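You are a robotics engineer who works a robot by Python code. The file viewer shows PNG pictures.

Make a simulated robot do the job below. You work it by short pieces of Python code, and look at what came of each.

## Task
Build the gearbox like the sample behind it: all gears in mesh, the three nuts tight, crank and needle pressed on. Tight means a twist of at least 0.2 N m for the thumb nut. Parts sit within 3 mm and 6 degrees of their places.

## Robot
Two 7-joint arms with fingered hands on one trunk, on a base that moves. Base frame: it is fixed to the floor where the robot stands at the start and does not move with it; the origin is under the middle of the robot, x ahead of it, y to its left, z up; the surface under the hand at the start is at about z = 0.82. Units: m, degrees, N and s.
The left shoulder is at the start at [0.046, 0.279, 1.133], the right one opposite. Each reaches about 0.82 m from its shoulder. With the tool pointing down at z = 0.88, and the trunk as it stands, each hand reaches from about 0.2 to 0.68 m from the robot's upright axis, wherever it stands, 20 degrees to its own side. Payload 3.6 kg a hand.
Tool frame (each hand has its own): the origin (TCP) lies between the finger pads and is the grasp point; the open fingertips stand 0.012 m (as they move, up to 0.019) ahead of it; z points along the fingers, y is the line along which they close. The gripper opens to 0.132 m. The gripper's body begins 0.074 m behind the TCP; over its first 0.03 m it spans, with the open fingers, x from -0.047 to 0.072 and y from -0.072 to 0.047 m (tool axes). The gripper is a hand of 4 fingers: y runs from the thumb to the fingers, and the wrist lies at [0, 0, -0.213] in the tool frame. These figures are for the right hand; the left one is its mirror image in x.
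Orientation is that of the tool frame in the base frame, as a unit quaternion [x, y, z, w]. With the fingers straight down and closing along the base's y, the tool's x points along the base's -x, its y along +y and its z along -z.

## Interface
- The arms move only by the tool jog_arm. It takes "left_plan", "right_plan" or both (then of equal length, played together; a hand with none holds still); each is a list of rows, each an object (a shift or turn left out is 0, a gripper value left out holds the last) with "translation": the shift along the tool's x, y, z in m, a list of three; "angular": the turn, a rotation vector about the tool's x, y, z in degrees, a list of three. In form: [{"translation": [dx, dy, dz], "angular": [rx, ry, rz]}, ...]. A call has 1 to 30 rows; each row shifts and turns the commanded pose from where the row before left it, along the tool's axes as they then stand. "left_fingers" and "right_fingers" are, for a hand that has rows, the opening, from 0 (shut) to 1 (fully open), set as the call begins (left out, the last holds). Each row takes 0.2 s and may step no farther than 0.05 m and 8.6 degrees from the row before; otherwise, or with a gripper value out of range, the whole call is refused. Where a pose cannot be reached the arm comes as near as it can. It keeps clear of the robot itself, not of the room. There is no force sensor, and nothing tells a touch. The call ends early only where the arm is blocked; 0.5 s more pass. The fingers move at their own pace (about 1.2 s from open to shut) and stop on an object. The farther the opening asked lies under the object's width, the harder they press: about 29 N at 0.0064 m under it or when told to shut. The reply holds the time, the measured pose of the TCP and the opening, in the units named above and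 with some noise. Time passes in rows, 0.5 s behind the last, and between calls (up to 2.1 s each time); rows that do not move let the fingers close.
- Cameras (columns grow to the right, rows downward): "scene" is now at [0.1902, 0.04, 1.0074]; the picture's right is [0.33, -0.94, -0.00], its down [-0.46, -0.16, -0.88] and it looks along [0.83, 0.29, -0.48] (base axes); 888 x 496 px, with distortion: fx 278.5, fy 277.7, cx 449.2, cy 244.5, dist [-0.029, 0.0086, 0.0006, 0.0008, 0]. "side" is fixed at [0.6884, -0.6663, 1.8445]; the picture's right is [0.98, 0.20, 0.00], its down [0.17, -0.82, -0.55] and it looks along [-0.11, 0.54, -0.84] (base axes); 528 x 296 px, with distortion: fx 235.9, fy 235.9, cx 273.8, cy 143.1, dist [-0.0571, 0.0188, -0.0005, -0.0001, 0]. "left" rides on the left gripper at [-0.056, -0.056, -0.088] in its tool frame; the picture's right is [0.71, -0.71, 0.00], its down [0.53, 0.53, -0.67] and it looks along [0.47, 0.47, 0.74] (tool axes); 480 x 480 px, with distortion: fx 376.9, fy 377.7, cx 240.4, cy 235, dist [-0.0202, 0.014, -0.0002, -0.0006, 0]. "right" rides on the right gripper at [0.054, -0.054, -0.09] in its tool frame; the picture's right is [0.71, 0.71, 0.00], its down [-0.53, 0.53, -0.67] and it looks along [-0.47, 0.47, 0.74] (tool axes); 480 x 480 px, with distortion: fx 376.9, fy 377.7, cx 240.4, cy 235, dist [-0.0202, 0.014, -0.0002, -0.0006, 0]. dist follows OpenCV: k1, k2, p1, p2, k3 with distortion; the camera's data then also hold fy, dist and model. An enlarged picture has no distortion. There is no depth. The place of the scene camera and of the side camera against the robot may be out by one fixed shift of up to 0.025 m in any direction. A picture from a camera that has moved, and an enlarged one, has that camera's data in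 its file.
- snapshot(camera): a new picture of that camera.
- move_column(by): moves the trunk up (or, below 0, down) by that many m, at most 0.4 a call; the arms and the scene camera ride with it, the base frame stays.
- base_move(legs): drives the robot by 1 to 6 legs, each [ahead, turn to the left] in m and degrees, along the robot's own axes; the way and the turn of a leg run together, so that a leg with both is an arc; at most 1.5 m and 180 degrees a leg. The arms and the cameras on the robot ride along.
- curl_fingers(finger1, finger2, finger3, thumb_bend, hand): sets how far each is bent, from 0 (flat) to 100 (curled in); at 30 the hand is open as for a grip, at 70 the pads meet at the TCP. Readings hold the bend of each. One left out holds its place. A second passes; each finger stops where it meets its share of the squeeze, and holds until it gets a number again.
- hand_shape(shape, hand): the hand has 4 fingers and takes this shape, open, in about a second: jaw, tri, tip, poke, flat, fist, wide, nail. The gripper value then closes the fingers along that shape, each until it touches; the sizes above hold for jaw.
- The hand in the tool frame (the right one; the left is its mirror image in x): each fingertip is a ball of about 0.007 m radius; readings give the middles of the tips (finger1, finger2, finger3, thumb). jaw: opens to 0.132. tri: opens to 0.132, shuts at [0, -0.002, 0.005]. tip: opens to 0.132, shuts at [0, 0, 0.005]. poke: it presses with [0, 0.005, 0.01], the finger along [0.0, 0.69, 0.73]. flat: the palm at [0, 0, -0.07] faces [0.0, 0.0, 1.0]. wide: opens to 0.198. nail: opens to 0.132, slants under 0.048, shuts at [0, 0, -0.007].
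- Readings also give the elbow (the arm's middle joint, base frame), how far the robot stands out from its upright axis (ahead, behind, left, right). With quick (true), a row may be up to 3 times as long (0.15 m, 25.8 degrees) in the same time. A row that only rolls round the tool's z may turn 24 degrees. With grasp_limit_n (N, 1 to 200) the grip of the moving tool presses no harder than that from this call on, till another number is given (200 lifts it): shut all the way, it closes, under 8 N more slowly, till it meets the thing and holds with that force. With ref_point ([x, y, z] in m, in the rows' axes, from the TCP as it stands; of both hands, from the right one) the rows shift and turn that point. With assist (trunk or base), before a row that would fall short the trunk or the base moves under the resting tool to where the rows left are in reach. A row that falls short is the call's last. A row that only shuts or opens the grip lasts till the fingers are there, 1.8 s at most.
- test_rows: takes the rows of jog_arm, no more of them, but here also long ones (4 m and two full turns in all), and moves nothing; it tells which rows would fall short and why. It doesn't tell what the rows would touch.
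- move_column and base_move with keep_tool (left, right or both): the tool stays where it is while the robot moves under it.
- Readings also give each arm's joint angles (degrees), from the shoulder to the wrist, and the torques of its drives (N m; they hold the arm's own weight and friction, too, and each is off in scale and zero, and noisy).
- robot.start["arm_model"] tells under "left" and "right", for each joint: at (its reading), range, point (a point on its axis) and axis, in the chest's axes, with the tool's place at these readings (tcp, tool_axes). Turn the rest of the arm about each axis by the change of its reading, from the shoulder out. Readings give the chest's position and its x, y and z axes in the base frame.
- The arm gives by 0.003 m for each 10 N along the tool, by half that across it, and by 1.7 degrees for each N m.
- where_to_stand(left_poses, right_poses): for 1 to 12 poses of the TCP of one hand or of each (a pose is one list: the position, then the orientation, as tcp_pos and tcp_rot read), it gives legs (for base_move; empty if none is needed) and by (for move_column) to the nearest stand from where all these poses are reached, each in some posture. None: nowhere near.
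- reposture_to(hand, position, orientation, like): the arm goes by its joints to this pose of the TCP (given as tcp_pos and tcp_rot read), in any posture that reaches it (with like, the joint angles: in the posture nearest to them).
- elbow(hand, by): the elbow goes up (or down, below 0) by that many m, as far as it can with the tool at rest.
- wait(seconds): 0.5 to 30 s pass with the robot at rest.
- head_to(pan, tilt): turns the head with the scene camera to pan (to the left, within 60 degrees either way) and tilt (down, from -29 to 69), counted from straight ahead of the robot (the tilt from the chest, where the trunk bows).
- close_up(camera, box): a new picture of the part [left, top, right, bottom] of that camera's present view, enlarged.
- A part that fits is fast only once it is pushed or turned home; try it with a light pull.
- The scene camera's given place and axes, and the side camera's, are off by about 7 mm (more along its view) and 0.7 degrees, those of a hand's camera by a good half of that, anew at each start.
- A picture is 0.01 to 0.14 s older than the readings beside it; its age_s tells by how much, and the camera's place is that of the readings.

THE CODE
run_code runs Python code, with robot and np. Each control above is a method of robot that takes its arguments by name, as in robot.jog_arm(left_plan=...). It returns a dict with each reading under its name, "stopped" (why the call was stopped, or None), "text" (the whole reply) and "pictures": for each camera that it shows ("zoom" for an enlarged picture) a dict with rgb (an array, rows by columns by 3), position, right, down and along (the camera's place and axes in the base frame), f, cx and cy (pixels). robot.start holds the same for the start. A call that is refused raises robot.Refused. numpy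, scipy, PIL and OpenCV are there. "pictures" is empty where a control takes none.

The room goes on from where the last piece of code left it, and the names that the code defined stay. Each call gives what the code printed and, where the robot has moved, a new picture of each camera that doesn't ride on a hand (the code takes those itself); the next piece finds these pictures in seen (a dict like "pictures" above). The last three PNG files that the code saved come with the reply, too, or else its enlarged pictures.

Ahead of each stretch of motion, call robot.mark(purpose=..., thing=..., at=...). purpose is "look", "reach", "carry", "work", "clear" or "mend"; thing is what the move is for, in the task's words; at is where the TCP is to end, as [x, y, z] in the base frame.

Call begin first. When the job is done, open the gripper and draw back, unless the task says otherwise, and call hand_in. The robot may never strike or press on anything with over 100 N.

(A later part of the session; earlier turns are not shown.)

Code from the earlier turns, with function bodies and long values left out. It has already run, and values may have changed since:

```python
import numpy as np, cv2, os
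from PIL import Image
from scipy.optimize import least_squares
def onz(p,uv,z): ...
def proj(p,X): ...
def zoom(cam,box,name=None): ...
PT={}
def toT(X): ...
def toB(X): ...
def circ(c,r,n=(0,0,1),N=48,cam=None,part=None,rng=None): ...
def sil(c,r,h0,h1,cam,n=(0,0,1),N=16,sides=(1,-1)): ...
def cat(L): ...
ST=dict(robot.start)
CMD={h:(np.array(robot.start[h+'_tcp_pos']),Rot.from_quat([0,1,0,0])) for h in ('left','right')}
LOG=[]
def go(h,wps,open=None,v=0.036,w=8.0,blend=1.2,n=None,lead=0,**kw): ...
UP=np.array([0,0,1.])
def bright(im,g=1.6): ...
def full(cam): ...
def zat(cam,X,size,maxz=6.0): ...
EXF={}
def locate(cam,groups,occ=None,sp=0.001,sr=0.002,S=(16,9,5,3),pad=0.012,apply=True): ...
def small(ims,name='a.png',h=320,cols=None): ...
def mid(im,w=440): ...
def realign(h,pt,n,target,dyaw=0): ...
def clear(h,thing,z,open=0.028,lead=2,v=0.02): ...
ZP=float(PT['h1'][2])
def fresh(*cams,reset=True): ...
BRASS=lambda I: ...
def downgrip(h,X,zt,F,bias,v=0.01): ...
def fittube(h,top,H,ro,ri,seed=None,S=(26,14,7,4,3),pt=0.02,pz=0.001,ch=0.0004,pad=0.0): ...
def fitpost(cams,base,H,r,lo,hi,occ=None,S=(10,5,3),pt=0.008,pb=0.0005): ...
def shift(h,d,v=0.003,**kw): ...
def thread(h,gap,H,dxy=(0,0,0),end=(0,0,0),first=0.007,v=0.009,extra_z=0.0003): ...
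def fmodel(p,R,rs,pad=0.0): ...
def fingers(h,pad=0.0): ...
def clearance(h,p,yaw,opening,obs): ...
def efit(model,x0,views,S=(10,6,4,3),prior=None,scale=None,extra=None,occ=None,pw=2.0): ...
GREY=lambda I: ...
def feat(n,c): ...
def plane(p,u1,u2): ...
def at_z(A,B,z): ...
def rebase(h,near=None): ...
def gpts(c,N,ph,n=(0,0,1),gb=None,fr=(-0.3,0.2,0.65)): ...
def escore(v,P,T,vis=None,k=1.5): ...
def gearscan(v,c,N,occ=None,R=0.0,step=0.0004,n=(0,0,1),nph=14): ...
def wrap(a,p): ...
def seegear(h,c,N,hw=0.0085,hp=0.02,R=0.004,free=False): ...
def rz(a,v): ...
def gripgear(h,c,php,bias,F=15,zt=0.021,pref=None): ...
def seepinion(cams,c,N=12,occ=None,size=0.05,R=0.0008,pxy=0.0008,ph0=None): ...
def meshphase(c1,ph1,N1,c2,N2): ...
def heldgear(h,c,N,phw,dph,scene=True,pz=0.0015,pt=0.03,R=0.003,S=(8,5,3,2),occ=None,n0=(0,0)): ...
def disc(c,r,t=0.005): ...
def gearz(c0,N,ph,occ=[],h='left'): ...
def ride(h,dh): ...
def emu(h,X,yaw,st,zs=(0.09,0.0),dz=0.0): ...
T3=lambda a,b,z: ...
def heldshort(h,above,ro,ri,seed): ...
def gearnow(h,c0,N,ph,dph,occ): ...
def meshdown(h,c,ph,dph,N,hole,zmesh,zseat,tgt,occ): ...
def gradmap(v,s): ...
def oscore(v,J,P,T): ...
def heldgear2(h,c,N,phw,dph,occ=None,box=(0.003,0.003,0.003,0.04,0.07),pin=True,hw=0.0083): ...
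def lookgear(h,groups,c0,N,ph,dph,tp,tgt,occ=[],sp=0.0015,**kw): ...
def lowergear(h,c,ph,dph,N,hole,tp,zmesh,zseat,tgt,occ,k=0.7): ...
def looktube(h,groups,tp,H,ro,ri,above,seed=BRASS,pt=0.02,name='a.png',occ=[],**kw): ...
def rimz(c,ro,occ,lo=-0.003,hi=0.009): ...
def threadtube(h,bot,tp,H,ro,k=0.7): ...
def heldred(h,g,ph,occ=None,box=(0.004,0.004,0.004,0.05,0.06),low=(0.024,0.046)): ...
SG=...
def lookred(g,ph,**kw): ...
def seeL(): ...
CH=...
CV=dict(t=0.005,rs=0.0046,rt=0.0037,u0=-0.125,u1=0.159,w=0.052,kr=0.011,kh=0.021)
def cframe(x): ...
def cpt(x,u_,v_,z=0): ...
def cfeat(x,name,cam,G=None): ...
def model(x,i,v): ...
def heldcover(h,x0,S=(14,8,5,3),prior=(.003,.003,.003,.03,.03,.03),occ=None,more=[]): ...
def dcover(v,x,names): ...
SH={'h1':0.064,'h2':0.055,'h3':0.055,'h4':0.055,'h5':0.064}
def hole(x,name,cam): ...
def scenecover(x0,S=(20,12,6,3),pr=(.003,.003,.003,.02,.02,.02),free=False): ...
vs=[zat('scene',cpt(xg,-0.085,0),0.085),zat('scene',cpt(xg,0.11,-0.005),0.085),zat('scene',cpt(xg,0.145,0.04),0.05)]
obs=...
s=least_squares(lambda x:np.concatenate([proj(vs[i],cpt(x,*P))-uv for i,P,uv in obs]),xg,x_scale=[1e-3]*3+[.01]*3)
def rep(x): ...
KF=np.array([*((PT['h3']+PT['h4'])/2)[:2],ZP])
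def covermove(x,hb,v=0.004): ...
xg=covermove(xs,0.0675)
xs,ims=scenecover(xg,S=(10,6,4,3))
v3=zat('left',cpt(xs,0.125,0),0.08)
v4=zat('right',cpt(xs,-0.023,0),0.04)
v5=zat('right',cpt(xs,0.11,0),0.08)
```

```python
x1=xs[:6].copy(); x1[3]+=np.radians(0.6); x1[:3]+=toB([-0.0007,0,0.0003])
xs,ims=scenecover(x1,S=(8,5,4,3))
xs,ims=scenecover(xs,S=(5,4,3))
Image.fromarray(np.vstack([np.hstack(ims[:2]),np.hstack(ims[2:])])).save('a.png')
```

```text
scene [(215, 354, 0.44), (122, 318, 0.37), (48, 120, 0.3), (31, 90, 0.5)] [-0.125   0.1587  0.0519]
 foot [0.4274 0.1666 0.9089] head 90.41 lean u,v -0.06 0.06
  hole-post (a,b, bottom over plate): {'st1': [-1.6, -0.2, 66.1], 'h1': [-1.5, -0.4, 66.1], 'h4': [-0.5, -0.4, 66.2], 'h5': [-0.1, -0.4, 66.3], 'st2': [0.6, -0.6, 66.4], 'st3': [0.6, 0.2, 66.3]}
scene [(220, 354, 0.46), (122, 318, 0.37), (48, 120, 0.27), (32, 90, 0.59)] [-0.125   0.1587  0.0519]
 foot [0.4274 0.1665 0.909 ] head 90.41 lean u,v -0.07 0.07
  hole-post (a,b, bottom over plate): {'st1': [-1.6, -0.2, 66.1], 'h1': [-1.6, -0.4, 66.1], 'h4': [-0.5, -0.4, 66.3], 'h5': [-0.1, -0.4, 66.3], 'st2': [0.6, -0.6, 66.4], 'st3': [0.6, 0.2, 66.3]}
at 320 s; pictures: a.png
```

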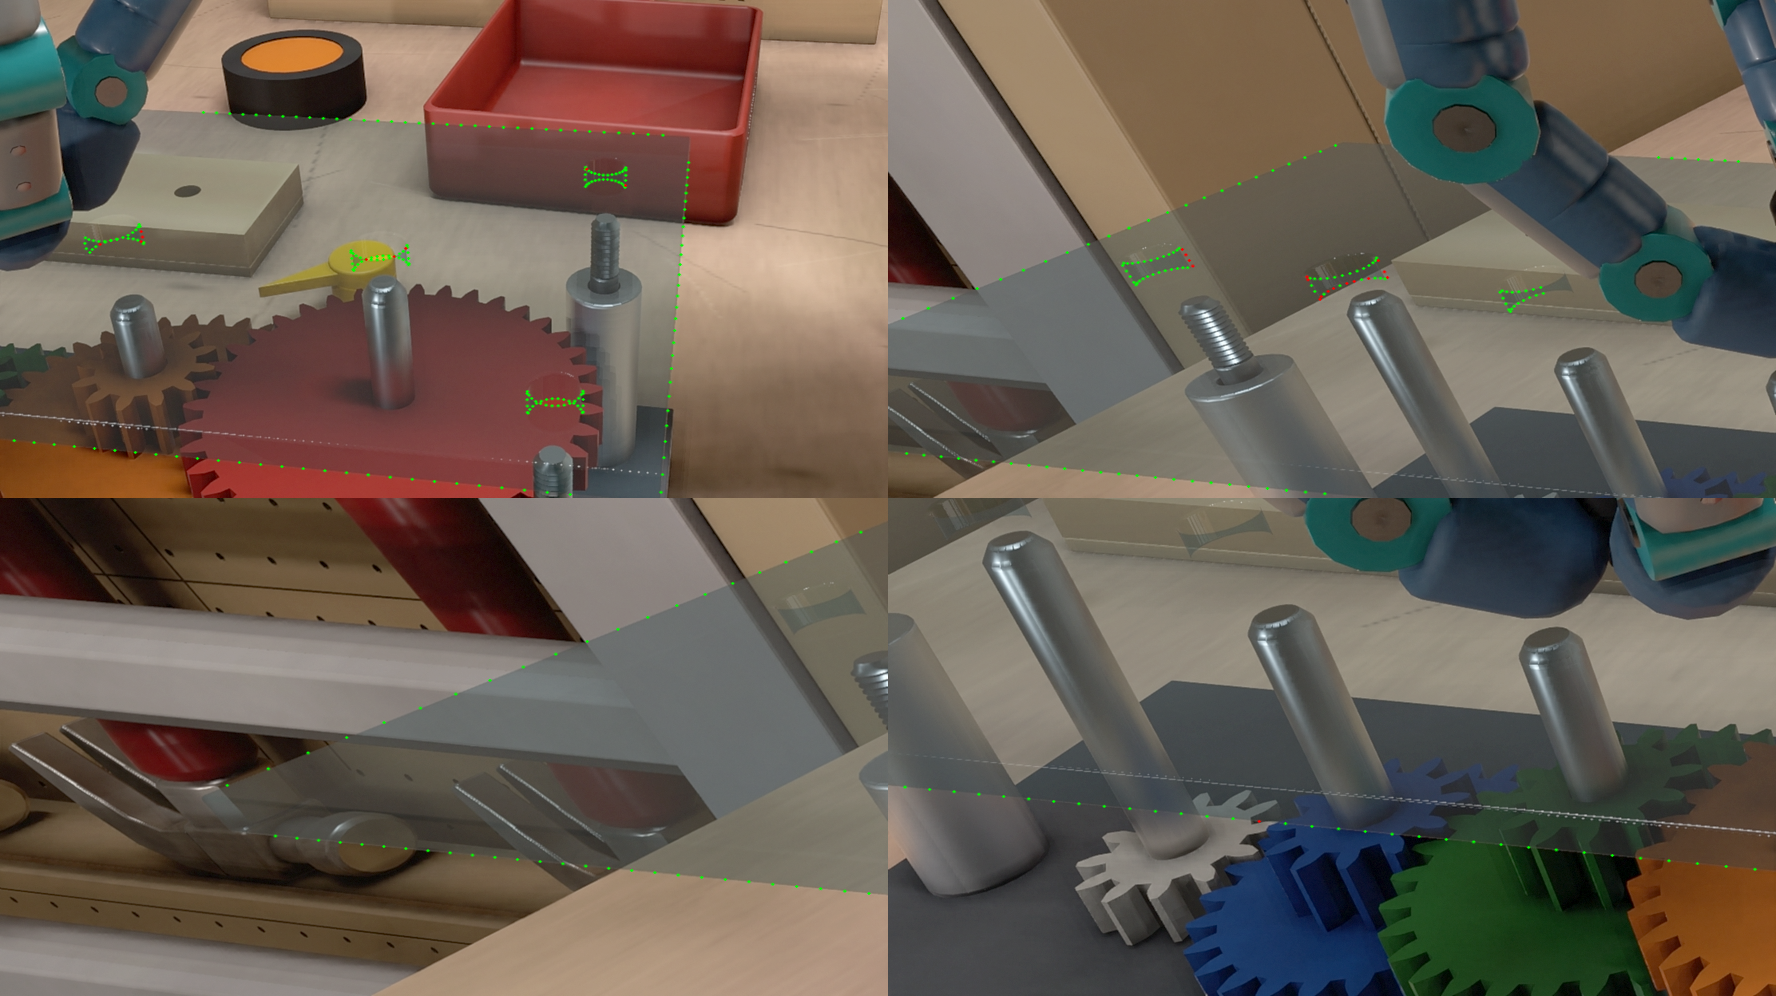

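```python
o,u,vv,n=cframe(xs)
pos,yaw,tilt=realign('right',o,n,KF+UP*(0.0662+0.005),-0.47); p0=CMD['right'][0]
print(toT(pos-p0)*1000)
go('right',[(pos,yaw,tilt,0.0005),(pos-UP*0.009,None,None,0.0018)],blend=0.6)
xg=np.r_[KF+UP*0.0622,np.radians(111.83),0,0]
fresh('right','scene','left')
ims=locate('scene',SG,sp=0.004,sr=0.003,S=(25,12,6,3),pad=0.02,occ=fingers('right'))
xs,ims=scenecover(xg,S=(16,10,6,4,3)); xs,ims=scenecover(xs,S=(6,4,3))
Image.fromarray(np.vstack([np.hstack(ims[:2]),np.hstack(ims[2:])])).save('a.png')
v3=zat('left',cpt(xs,0.125,0),0.08); v4=zat('right',cpt(xs,-0.023,0),0.04); v5=zat('right',cpt(xs,0.11,0),0.08)
Image.fromarray(np.hstack([bright(v['rgb']) for v in (v3,v4,v5)])).save('b.png')
```

```text
[ 0.6572  0.3859 -0.0433]
right t 322.0 T [0.4255 0.1634 0.9122] yaw 66.8 err mm [-0.3  0.5  0.2] deg [-0.26  0.17 -0.04] w 0.0185 q [89.7, 9.7, -70.7, 85.4, 84.5, -92.1, -28.6]
locate scene [ 3.22 -0.43 -1.04] [ 0.178 -0.007  0.092] [(32, 100, 0.09), (41, 100, 0.22), (26, 28, 0.76), (28, 28, 0.47), (23, 30, 0.34), (17, 30, 0.83)]
scene [(202, 354, 0.43), (113, 318, 0.43), (50, 120, 0.19), (33, 90, 0.55)] [-0.125   0.1587  0.0519]
 foot [0.4275 0.1663 0.9013] head 89.98 lean u,v -0.13 0.14
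  hole-post (a,b, bottom over plate): {'st1': [-0.4, -0.5, 58.3], 'h1': [-0.7, -0.7, 58.4], 'h4': [-0.6, -0.6, 58.6], 'h5': [-0.5, -0.7, 58.8], 'st2': [-0.1, -0.6, 58.9], 'st3': [-0.1, -0.4, 58.8]}
scene [(203, 354, 0.48), (110, 318, 0.36), (50, 120, 0.24), (33, 90, 0.47)] [-0.125   0.1587  0.0519]
 foot [0.4275 0.1663 0.9013] head 89.96 lean u,v -0.13 0.14
  hole-post (a,b, bottom over plate): {'st1': [-0.4, -0.5, 58.3], 'h1': [-0.7, -0.6, 58.4], 'h4': [-0.6, -0.6, 58.7], 'h5': [-0.6, -0.6, 58.8], 'st2': [-0.2, -0.6, 58.9], 'st3': [-0.2, -0.4, 58.8]}
at 322 s; pictures: scene, side, a.png, b.png
```

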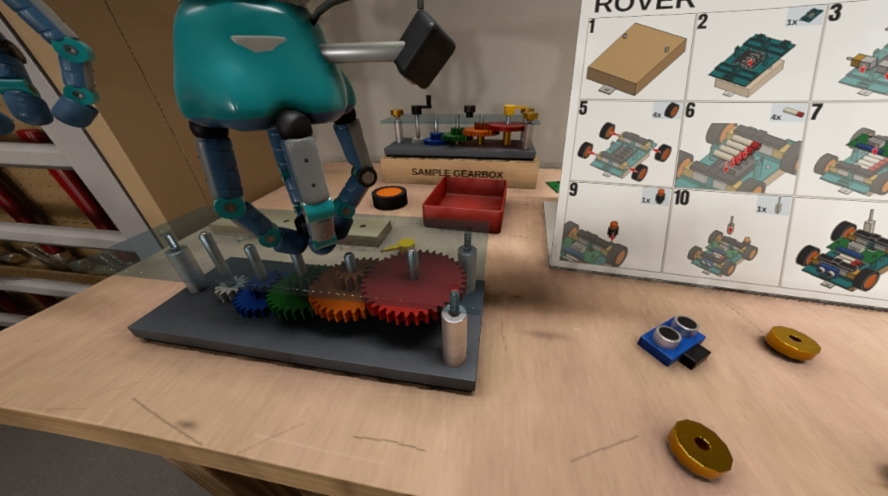

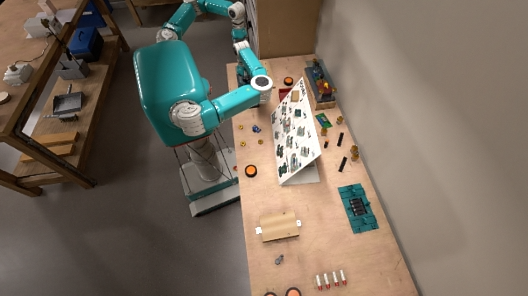

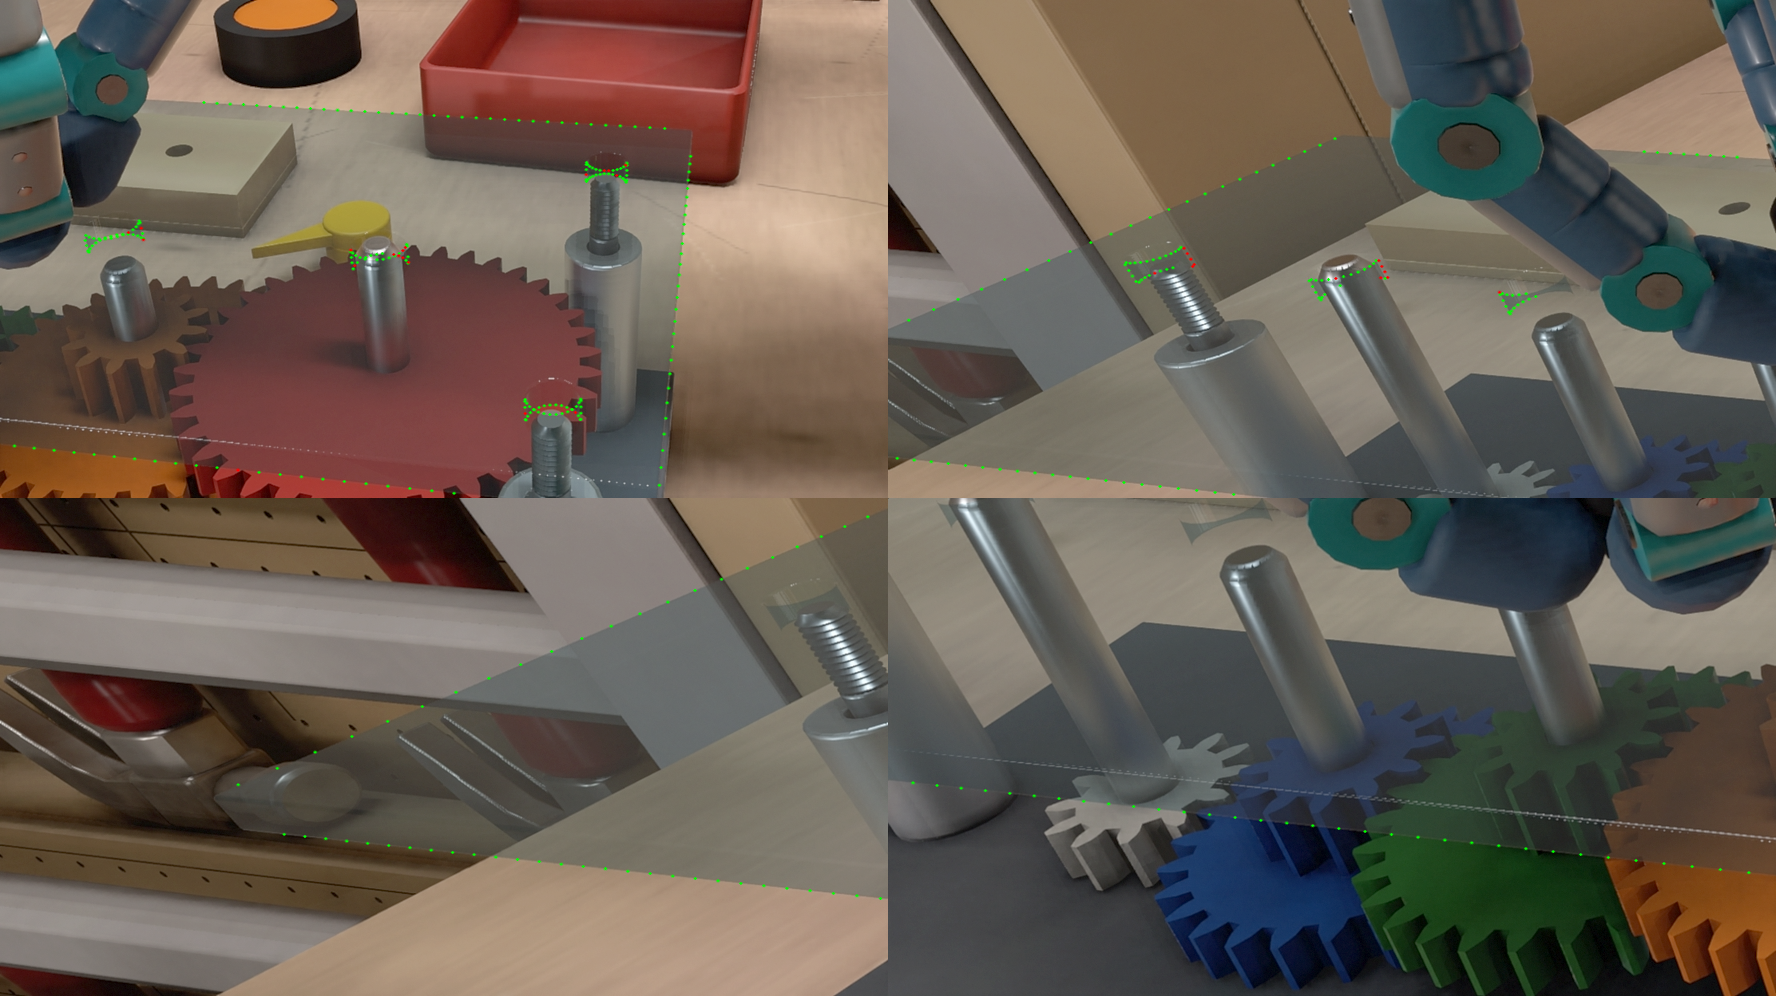

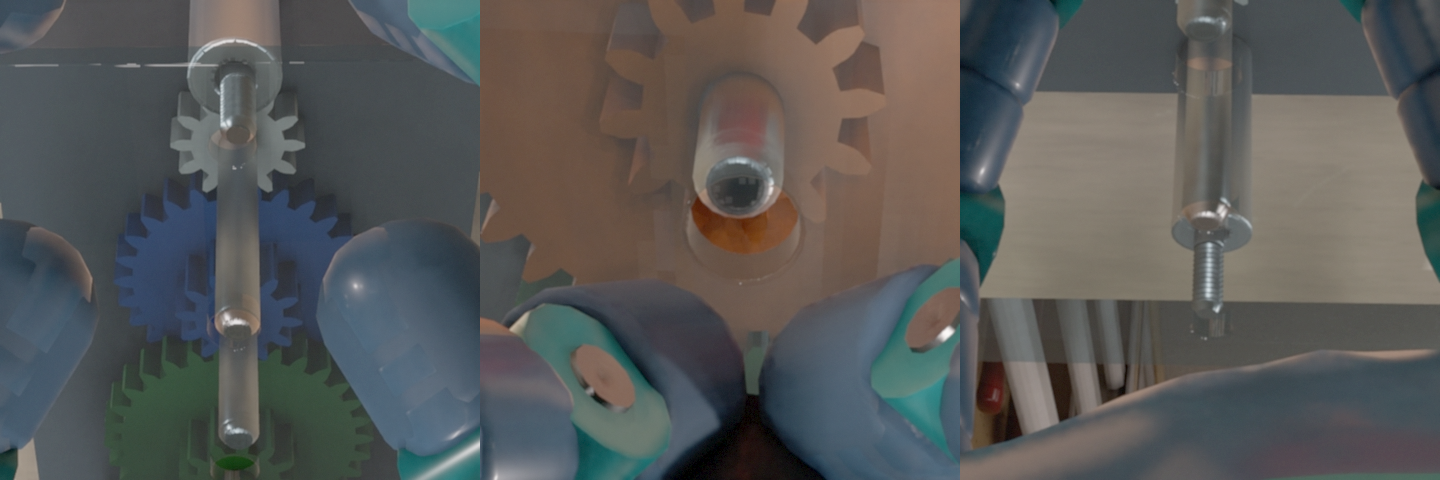

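```python
p0=CMD['right'][0].copy(); d=toB([0.0005,0.0004,0])
go('right',[(p0+d-UP*0.002,None,None,0.0015),(p0+d-UP*0.015,None,None,0.002)],blend=0.6)
xg=np.r_[KF+UP*0.0492,np.radians(111.83),0,0]
fresh('right','scene','left')
ims=locate('scene',SG,sp=0.004,sr=0.003,S=(25,12,6,3),pad=0.02,occ=fingers('right'))
xs,ims=scenecover(xg,S=(16,10,6,4,3)); xs,ims=scenecover(xs,S=(6,4,3))
Image.fromarray(np.vstack([np.hstack(ims[:2]),np.hstack(ims[2:])])).save('a.png')
```

```text
right t 324.1 T [0.426  0.1638 0.8972] yaw 66.8 err mm [0.3 1.6 3.7] deg [-0.26  0.17 -0.04] w 0.0186 q [88.7, 9.3, -71.6, 84.7, 83.3, -91.0, -29.0]
locate scene [ 3.21 -0.49 -1.07] [ 0.176 -0.01   0.093] [(32, 100, 0.09), (41, 100, 0.23), (26, 28, 0.9), (28, 28, 0.44), (23, 30, 0.51), (15, 30, 0.64)]
scene [(131, 354, 0.77), (56, 318, 0.83), (4, 120, 0.51), (7, 90, 1.04)] [-0.125   0.1587  0.0519]
 foot [0.4302 0.1673 0.8868] head 90.09 lean u,v 0.18 -2.35
  hole-post (a,b, bottom over plate): {'st1': [2.2, 0.6, 44.6], 'h1': [2.1, 0.4, 44.4], 'h4': [2.4, 0.4, 44.0], 'h5': [2.6, 0.4, 43.9], 'st2': [3.1, 0.4, 42.3], 'st3': [3.0, 0.8, 45.3]}
scene [(132, 354, 0.93), (48, 318, 0.86), (4, 120, 1.08), (10, 90, 0.5)] [-0.125   0.1587  0.0519]
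 foot [0.4302 0.1673 0.887 ] head 89.97 lean u,v 0.14 -2.23
  hole-post (a,b, bottom over plate): {'st1': [2.5, 0.6, 44.6], 'h1': [2.3, 0.4, 44.5], 'h4': [2.4, 0.4, 44.2], 'h5': [2.4, 0.4, 44.1], 'st2': [2.8, 0.5, 42.6], 'st3': [2.8, 0.7, 45.4]}
at 324 s; pictures: scene, side, a.png
```

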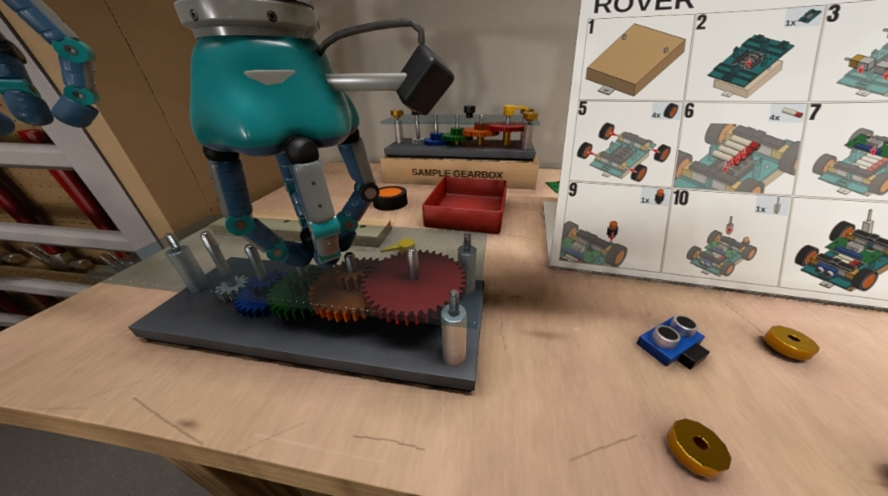

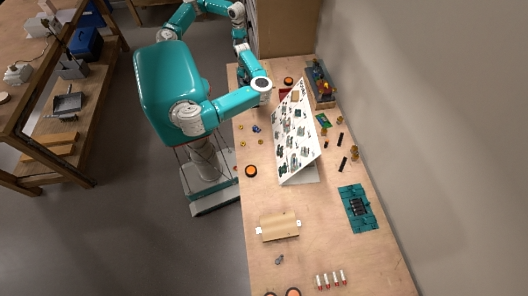

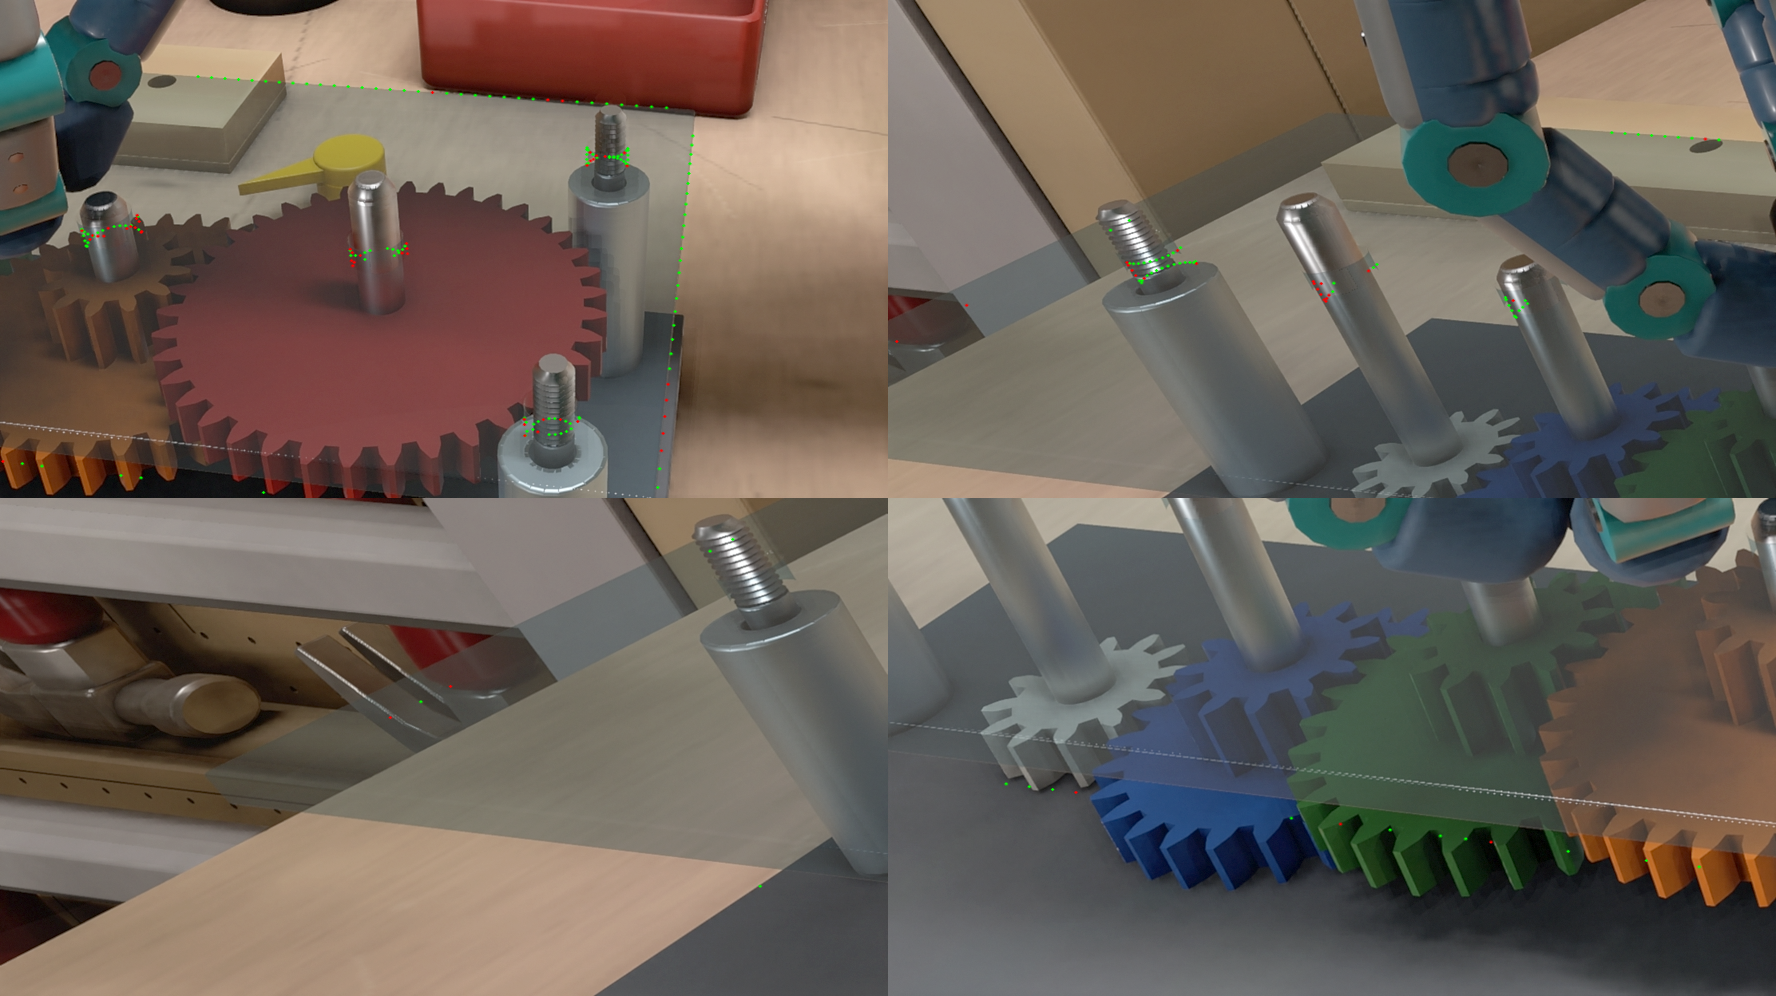

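```python
for dz in (0.002,0.0032):
    xg=np.r_[KF+UP*(0.049+dz),np.radians(111.83),0,0]
    xs,ims=scenecover(xg,S=(10,6,4,3)); xs,ims=scenecover(xs,S=(5,4,3))
Image.fromarray(np.vstack([np.hstack(ims[:2]),np.hstack(ims[2:])])).save('a.png')
print([(l['t'],l['right_joint torques'],l['right_tcp_pos']) for l in LOG[-4:]])
vv=[zat('scene',PT[k]-UP*0.011,0.035) for k in ('st1','st2','st3')]
Image.fromarray(np.hstack([mid(bright(v['rgb']),560) for v in vv])).save('b.png')
```

```text
scene [(180, 354, 0.49), (109, 318, 0.42), (48, 120, 0.12), (30, 90, 0.22)] [-0.125   0.1587  0.0519]
 foot [0.4293 0.1673 0.8894] head 89.87 lean u,v 0.17 -0.22
  hole-post (a,b, bottom over plate): {'st1': [1.6, 0.6, 47.2], 'h1': [1.3, 0.4, 47.0], 'h4': [1.2, 0.4, 46.6], 'h5': [1.1, 0.4, 46.5], 'st2': [1.4, 0.5, 46.2], 'st3': [1.5, 0.6, 46.5]}
scene [(171, 354, 0.56), (101, 318, 0.44), (49, 120, 0.09), (31, 90, 0.24)] [-0.125   0.1587  0.0519]
 foot [0.4293 0.1673 0.8894] head 89.86 lean u,v 0.18 -0.23
  hole-post (a,b, bottom over plate): {'st1': [1.7, 0.6, 47.1], 'h1': [1.3, 0.4, 47.0], 'h4': [1.2, 0.4, 46.6], 'h5': [1.1, 0.4, 46.5], 'st2': [1.5, 0.5, 46.2], 'st3': [1.5, 0.6, 46.5]}
scene [(175, 354, 0.57), (106, 318, 0.4), (48, 120, 0.12), (32, 90, 0.27)] [-0.125   0.1587  0.0519]
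 foot [0.4292 0.1673 0.8894] head 89.85 lean u,v 0.17 -0.22
  hole-post (a,b, bottom over plate): {'st1': [1.7, 0.6, 47.1], 'h1': [1.3, 0.4, 47.0], 'h4': [1.2, 0.4, 46.6], 'h5': [1.1, 0.4, 46.5], 'st2': [1.4, 0.6, 46.3], 'st3': [1.4, 0.6, 46.5]}
scene [(170, 354, 0.59), (99, 318, 0.41), (49, 120, 0.08), (31, 90, 0.22)] [-0.125   0.1587  0.0519]
 foot [0.4293 0.1673 0.8894] head 89.87 lean u,v 0.18 -0.23
  hole-post (a,b, bottom over plate): {'st1': [1.7, 0.6, 47.1], 'h1': [1.3, 0.4, 47.0], 'h4': [1.2, 0.4, 46.6], 'h5': [1.1, 0.4, 46.5], 'st2': [1.5, 0.5, 46.2], 'st3': [1.5, 0.6, 46.5]}
[(318.6, [18.98, 6.8, 5.98, 0.8, 0.03, -0.04, 0.07], [0.336, 0.3163, 0.9327]), (320.2, [19.85, 6.15, 6.03, 0.57, 0.12, -0.1, 0.02], [0.3337, 0.31, 0.9205]), (322.0, [18.98, 6.57, 5.77, 0.72, 0.07, -0.04, 0.07], [0.3339, 0.3104, 0.9124]), (324.1, [15.97, 5.19, 3.47, 0.85, 0.12, 0.02, 0.05], [0.3348, 0.312, 0.9009])]
at 324 s; pictures: a.png, b.png
```

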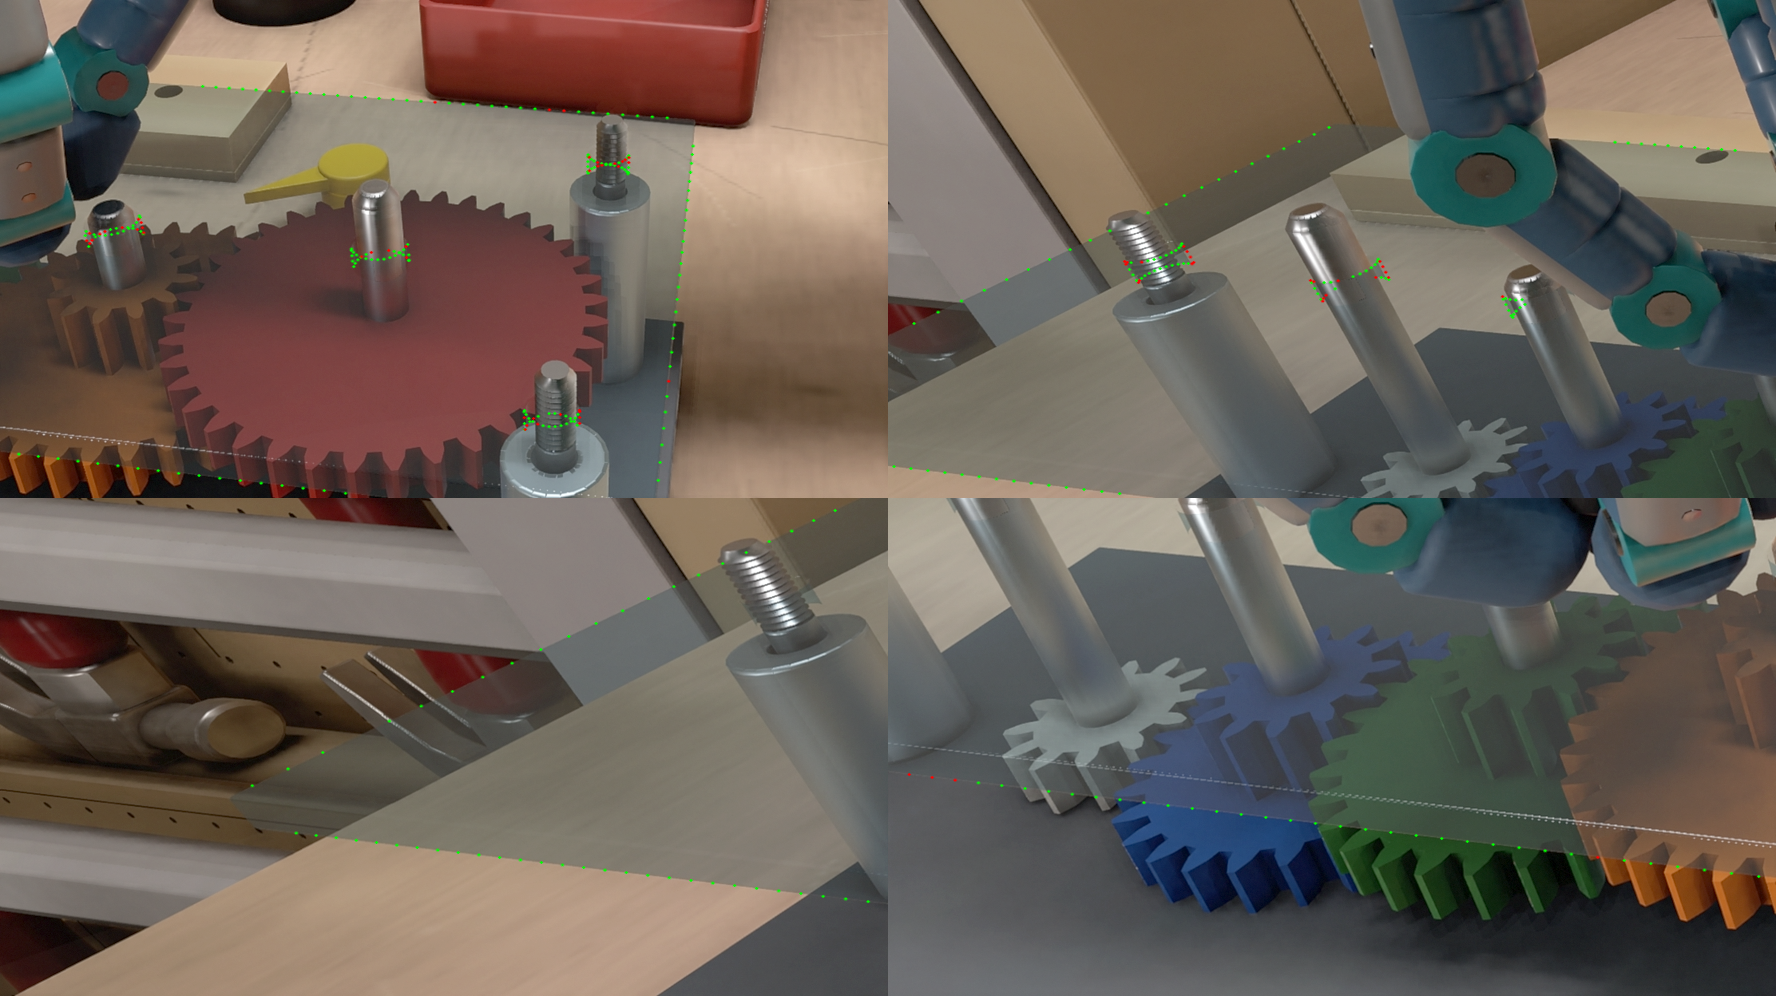

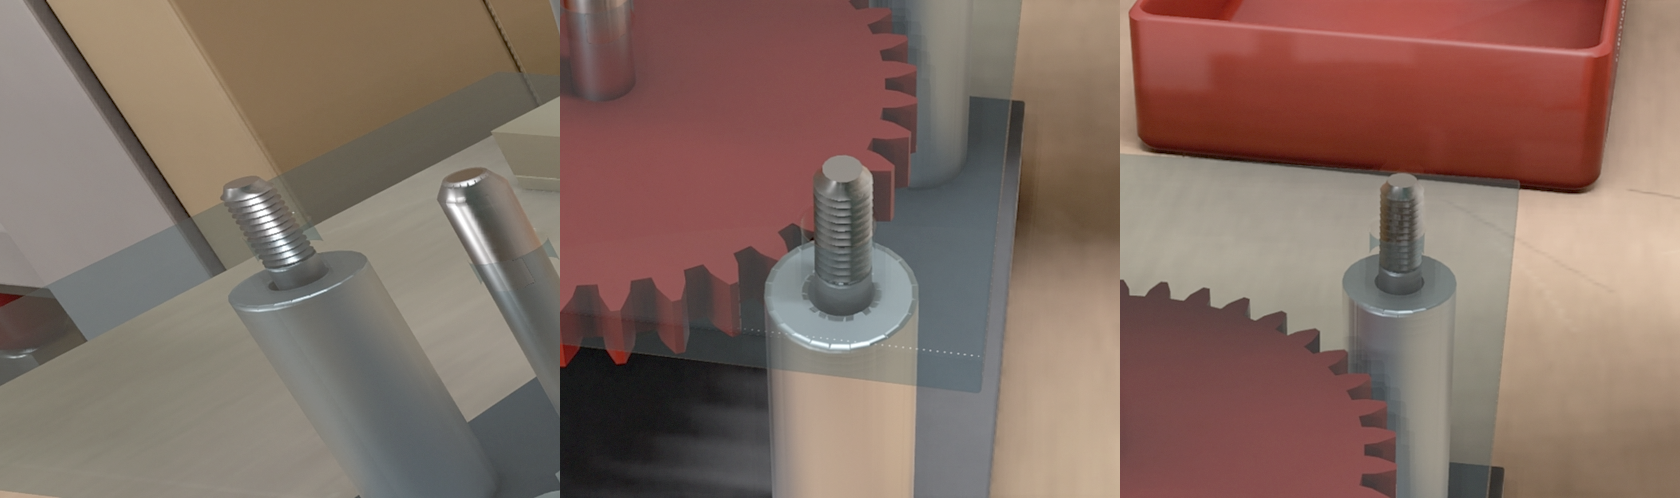

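```python
shift('right',toB([-0.0014,-0.0005,0]),v=0.0007)
print(ST['right_joint torques'])
fresh('scene')
ims=locate('scene',SG,sp=0.004,sr=0.003,S=(25,12,6,3),pad=0.02,occ=fingers('right'))
def bestcover(zs,das=(0,)):
    best=None
    import io,contextlib
    for dz in zs:
      for da in das:
        with contextlib.redirect_stdout(io.StringIO()) as f:
            xs,ims=scenecover(np.r_[KF+UP*(0.049+dz)+toB([da,0,0]),np.radians(111.83),0,0],S=(10,6,4,3))
        sc=sum(q[0] for q in eval(f.getvalue().split('scene ')[1].split('] [')[0]+']'))
        if best is None or sc>best[0]: best=(sc,xs)
    return scenecover(best[1],S=(5,4,3))
xs,ims=bestcover((0,0.0012,0.0025))
Image.fromarray(np.vstack([np.hstack(ims[:2]),np.hstack(ims[2:])])).save('a.png')
```

```text
right t 325.4 T [0.4246 0.1633 0.8972] yaw 66.8 err mm [0.9 0.9 0.5] deg [-0.26  0.17 -0.04] w 0.0186 q [88.4, 9.3, -71.8, 85.2, 83.2, -91.0, -28.6]
[18.18, 6.49, 6.18, 0.8, 0.26, -0.13, 0.1]
locate scene [ 3.26 -0.5  -0.99] [ 0.171 -0.015  0.076] [(32, 100, 0.08), (41, 100, 0.22), (26, 28, 0.67), (27, 28, 0.66), (23, 30, 0.39), (15, 30, 0.69)]
scene [(166, 354, 0.49), (106, 318, 0.42), (45, 120, 0.31), (35, 90, 0.31)] [-0.125   0.1587  0.0519]
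 foot [0.4274 0.1671 0.8863] head 89.85 lean u,v 0.16 -0.17
  hole-post (a,b, bottom over plate): {'st1': [-0.2, 0.4, 44.0], 'h1': [-0.5, 0.2, 43.9], 'h4': [-0.7, 0.2, 43.5], 'h5': [-0.8, 0.2, 43.4], 'st2': [-0.5, 0.4, 43.2], 'st3': [-0.4, 0.4, 43.4]}
at 325 s; pictures: scene, side, a.png
```

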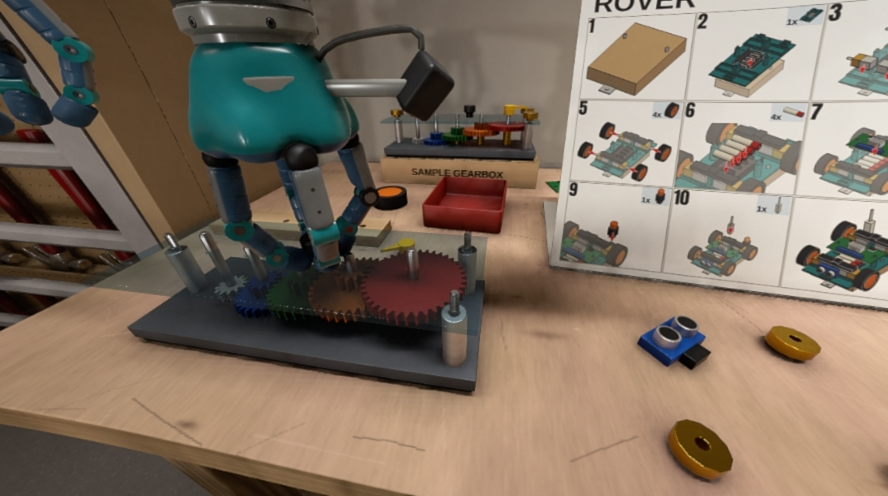

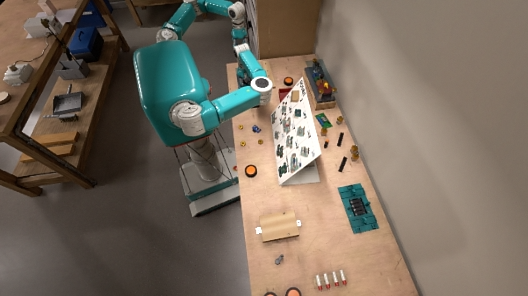

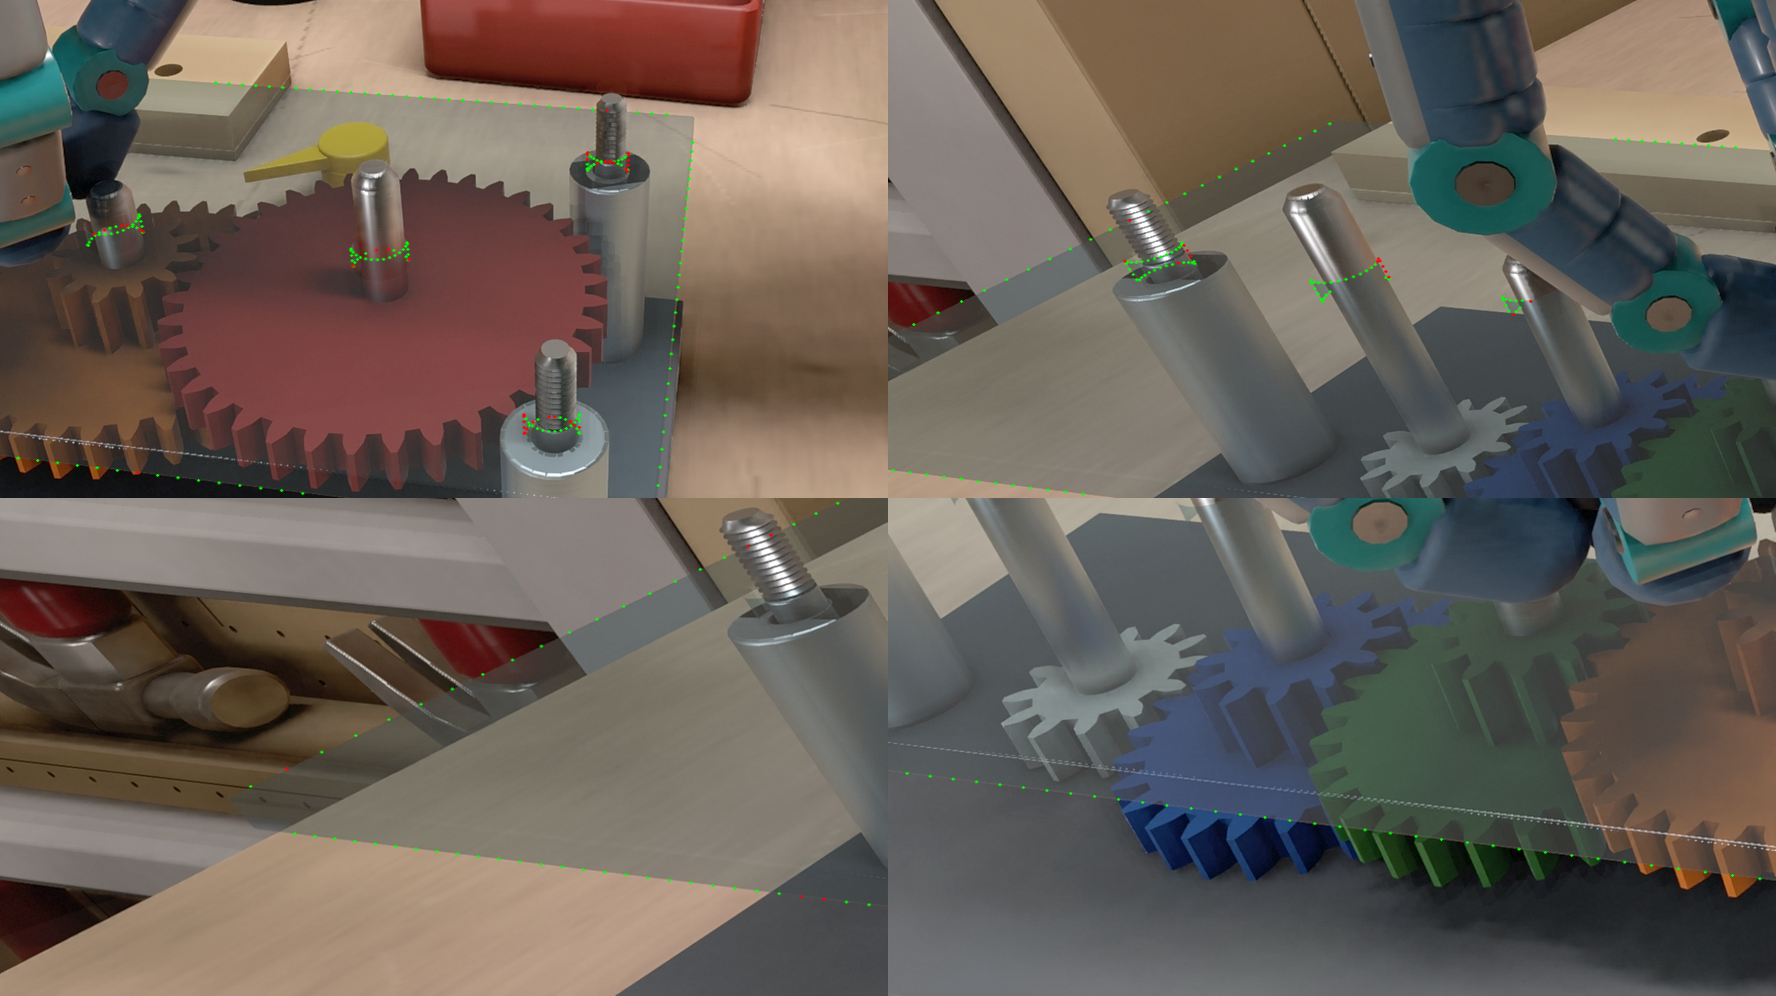

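```python
clear('right','cover',0.945,open=0.038,lead=3,v=0.018)
fresh('scene','right','left')
ims=locate('scene',SG,sp=0.004,sr=0.003,S=(25,12,6,3),pad=0.02,occ=fingers('right'))
xs,ims=bestcover((0,)); XCOV=xs.copy()
v=zat('scene',KF+UP*0.04,0.13); Image.fromarray(bright(v['rgb'],1.3)).save('a.png')
import dis
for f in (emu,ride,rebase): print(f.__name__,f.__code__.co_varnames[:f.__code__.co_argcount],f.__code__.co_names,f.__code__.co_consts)
piv=np.array([0.078,-0.006])+0.056*np.array([np.cos(np.radians(14.3)),np.sin(np.radians(14.3))])
for phi in (-4,-8):
    o=piv-0.056*np.array([np.cos(np.radians(phi)),np.sin(np.radians(phi))])
    for h,n,z,yaw in [('right','nutB',0.833,-60),('right','nutB',0.92,-60),('right','st2',0.90,0),('right','st3',0.90,0),('left','nutA',0.833,30),('left','nutA',0.92,30),('left','st1',0.90,100),('left','st1',0.93,100)]:
        print(phi,h,n,z,emu(h,np.r_[PT[n][:2],z],yaw,(*o,phi)))
```

```text
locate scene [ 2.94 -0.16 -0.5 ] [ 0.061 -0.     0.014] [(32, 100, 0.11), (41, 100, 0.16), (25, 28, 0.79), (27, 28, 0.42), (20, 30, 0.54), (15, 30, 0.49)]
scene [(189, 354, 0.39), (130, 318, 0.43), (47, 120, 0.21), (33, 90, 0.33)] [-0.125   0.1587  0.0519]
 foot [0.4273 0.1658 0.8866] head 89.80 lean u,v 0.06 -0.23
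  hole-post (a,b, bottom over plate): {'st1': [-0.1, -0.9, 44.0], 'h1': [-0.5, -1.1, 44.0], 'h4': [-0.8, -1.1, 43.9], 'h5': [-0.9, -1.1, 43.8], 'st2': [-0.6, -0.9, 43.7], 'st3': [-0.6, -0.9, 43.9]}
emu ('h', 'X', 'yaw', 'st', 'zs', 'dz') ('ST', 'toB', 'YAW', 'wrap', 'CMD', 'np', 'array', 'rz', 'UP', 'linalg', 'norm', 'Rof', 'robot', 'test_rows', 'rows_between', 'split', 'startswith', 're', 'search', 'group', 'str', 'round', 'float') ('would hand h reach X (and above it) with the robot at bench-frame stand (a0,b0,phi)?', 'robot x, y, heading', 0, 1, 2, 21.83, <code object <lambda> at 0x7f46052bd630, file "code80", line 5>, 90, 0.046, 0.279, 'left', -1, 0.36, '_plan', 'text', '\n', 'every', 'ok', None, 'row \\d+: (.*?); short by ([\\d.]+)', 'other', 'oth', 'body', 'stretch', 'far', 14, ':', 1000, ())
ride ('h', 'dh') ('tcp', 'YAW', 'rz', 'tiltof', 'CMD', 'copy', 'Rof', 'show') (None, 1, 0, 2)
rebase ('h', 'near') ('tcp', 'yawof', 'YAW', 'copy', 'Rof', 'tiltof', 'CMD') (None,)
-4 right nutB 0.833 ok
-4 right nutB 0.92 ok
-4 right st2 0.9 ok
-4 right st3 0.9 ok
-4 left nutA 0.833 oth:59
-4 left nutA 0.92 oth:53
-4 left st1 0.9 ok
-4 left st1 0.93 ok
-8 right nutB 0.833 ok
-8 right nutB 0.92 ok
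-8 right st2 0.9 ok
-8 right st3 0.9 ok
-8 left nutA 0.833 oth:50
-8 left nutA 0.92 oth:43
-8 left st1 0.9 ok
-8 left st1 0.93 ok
at 328 s; pictures: scene, side, a.png
```

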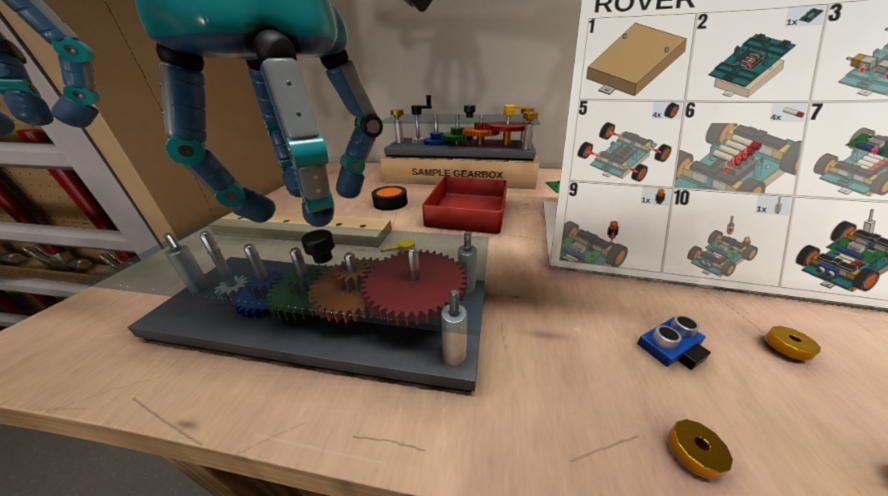

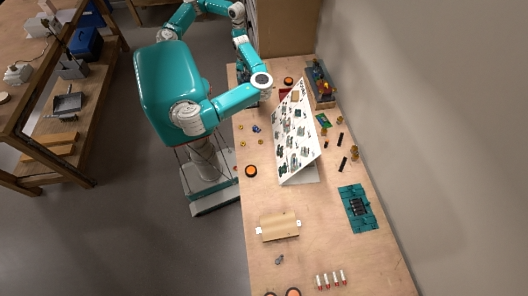

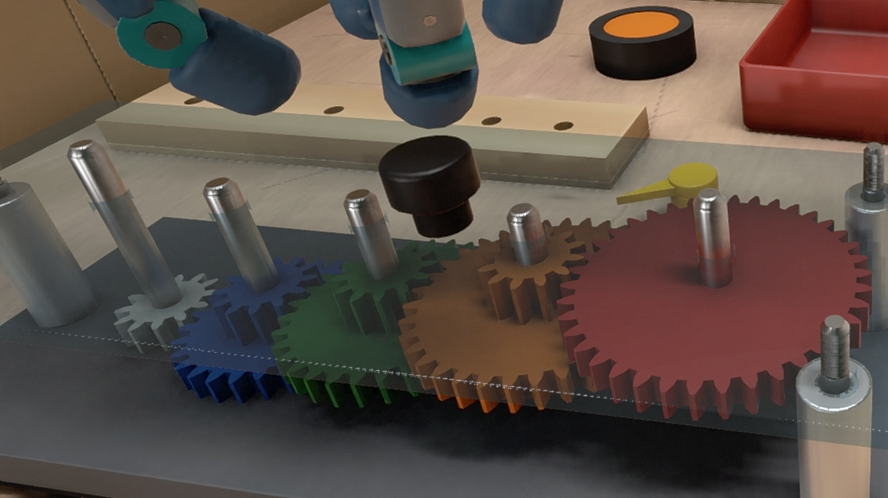

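```python
z1=zoom('scene',[0,330,300,496]); z2=zoom('side',[140,60,300,240]); z3=zoom('left',[0,0,200,200])
small([bright(z1['rgb'],1.8),bright(z2['rgb']),bright(z3['rgb'],1.8)],'a.png',h=440)
f=full('scene')
for uv in [(128,447),(175,470),(230,495),(150,470),(190,495),(280,490)]:
    print(uv,[toT(onz(f,uv,z)).round(3).tolist() for z in (0.0,0.2,0.6,0.75)])
f=full('left')
for uv in [(92,98),(5,120),(90,40),(0,60)]: print(uv,[toT(onz(f,uv,z)).round(3).tolist() for z in (0.0,0.15,0.25)])
print(ST['stands out'],ST['robot x, y, heading'],robot.start['stands out'])
```

```text
(128, 447) [[0.502, 1.15, 0.0], [0.455, 0.929, 0.2], [0.362, 0.488, 0.6], [0.328, 0.322, 0.75]]
(175, 470) [[0.474, 0.935, 0.0], [0.433, 0.757, 0.2], [0.351, 0.401, 0.6], [0.321, 0.267, 0.75]]
(230, 495) [[0.45, 0.718, 0.0], [0.414, 0.583, 0.2], [0.342, 0.313, 0.6], [0.314, 0.212, 0.75]]
(150, 470) [[0.462, 1.011, 0.0], [0.424, 0.818, 0.2], [0.346, 0.432, 0.6], [0.318, 0.287, 0.75]]
(190, 495) [[0.432, 0.833, 0.0], [0.399, 0.675, 0.2], [0.334, 0.359, 0.6], [0.31, 0.241, 0.75]]
(280, 490) [[0.484, 0.583, 0.0], [0.441, 0.475, 0.2], [0.355, 0.259, 0.6], [0.323, 0.178, 0.75]]
(92, 98) [[-0.018, 0.016, 0.0], [0.043, 0.076, 0.15], [0.084, 0.116, 0.25]]
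(5, 120) [[-0.305, -0.049, 0.0], [-0.205, 0.02, 0.15], [-0.137, 0.066, 0.25]]
(90, 40) [[0.02, 0.173, 0.0], [0.076, 0.211, 0.15], [0.113, 0.237, 0.25]]
(0, 60) [[-0.244, 0.125, 0.0], [-0.152, 0.17, 0.15], [-0.09, 0.2, 0.25]]
[0.482, 0.259, 0.577, 0.349] [0.0743, 0.0237, 36.1] [0.434, 0.25, 0.639, 0.344]
at 328 s; pictures: none, as the robot has not moved
```

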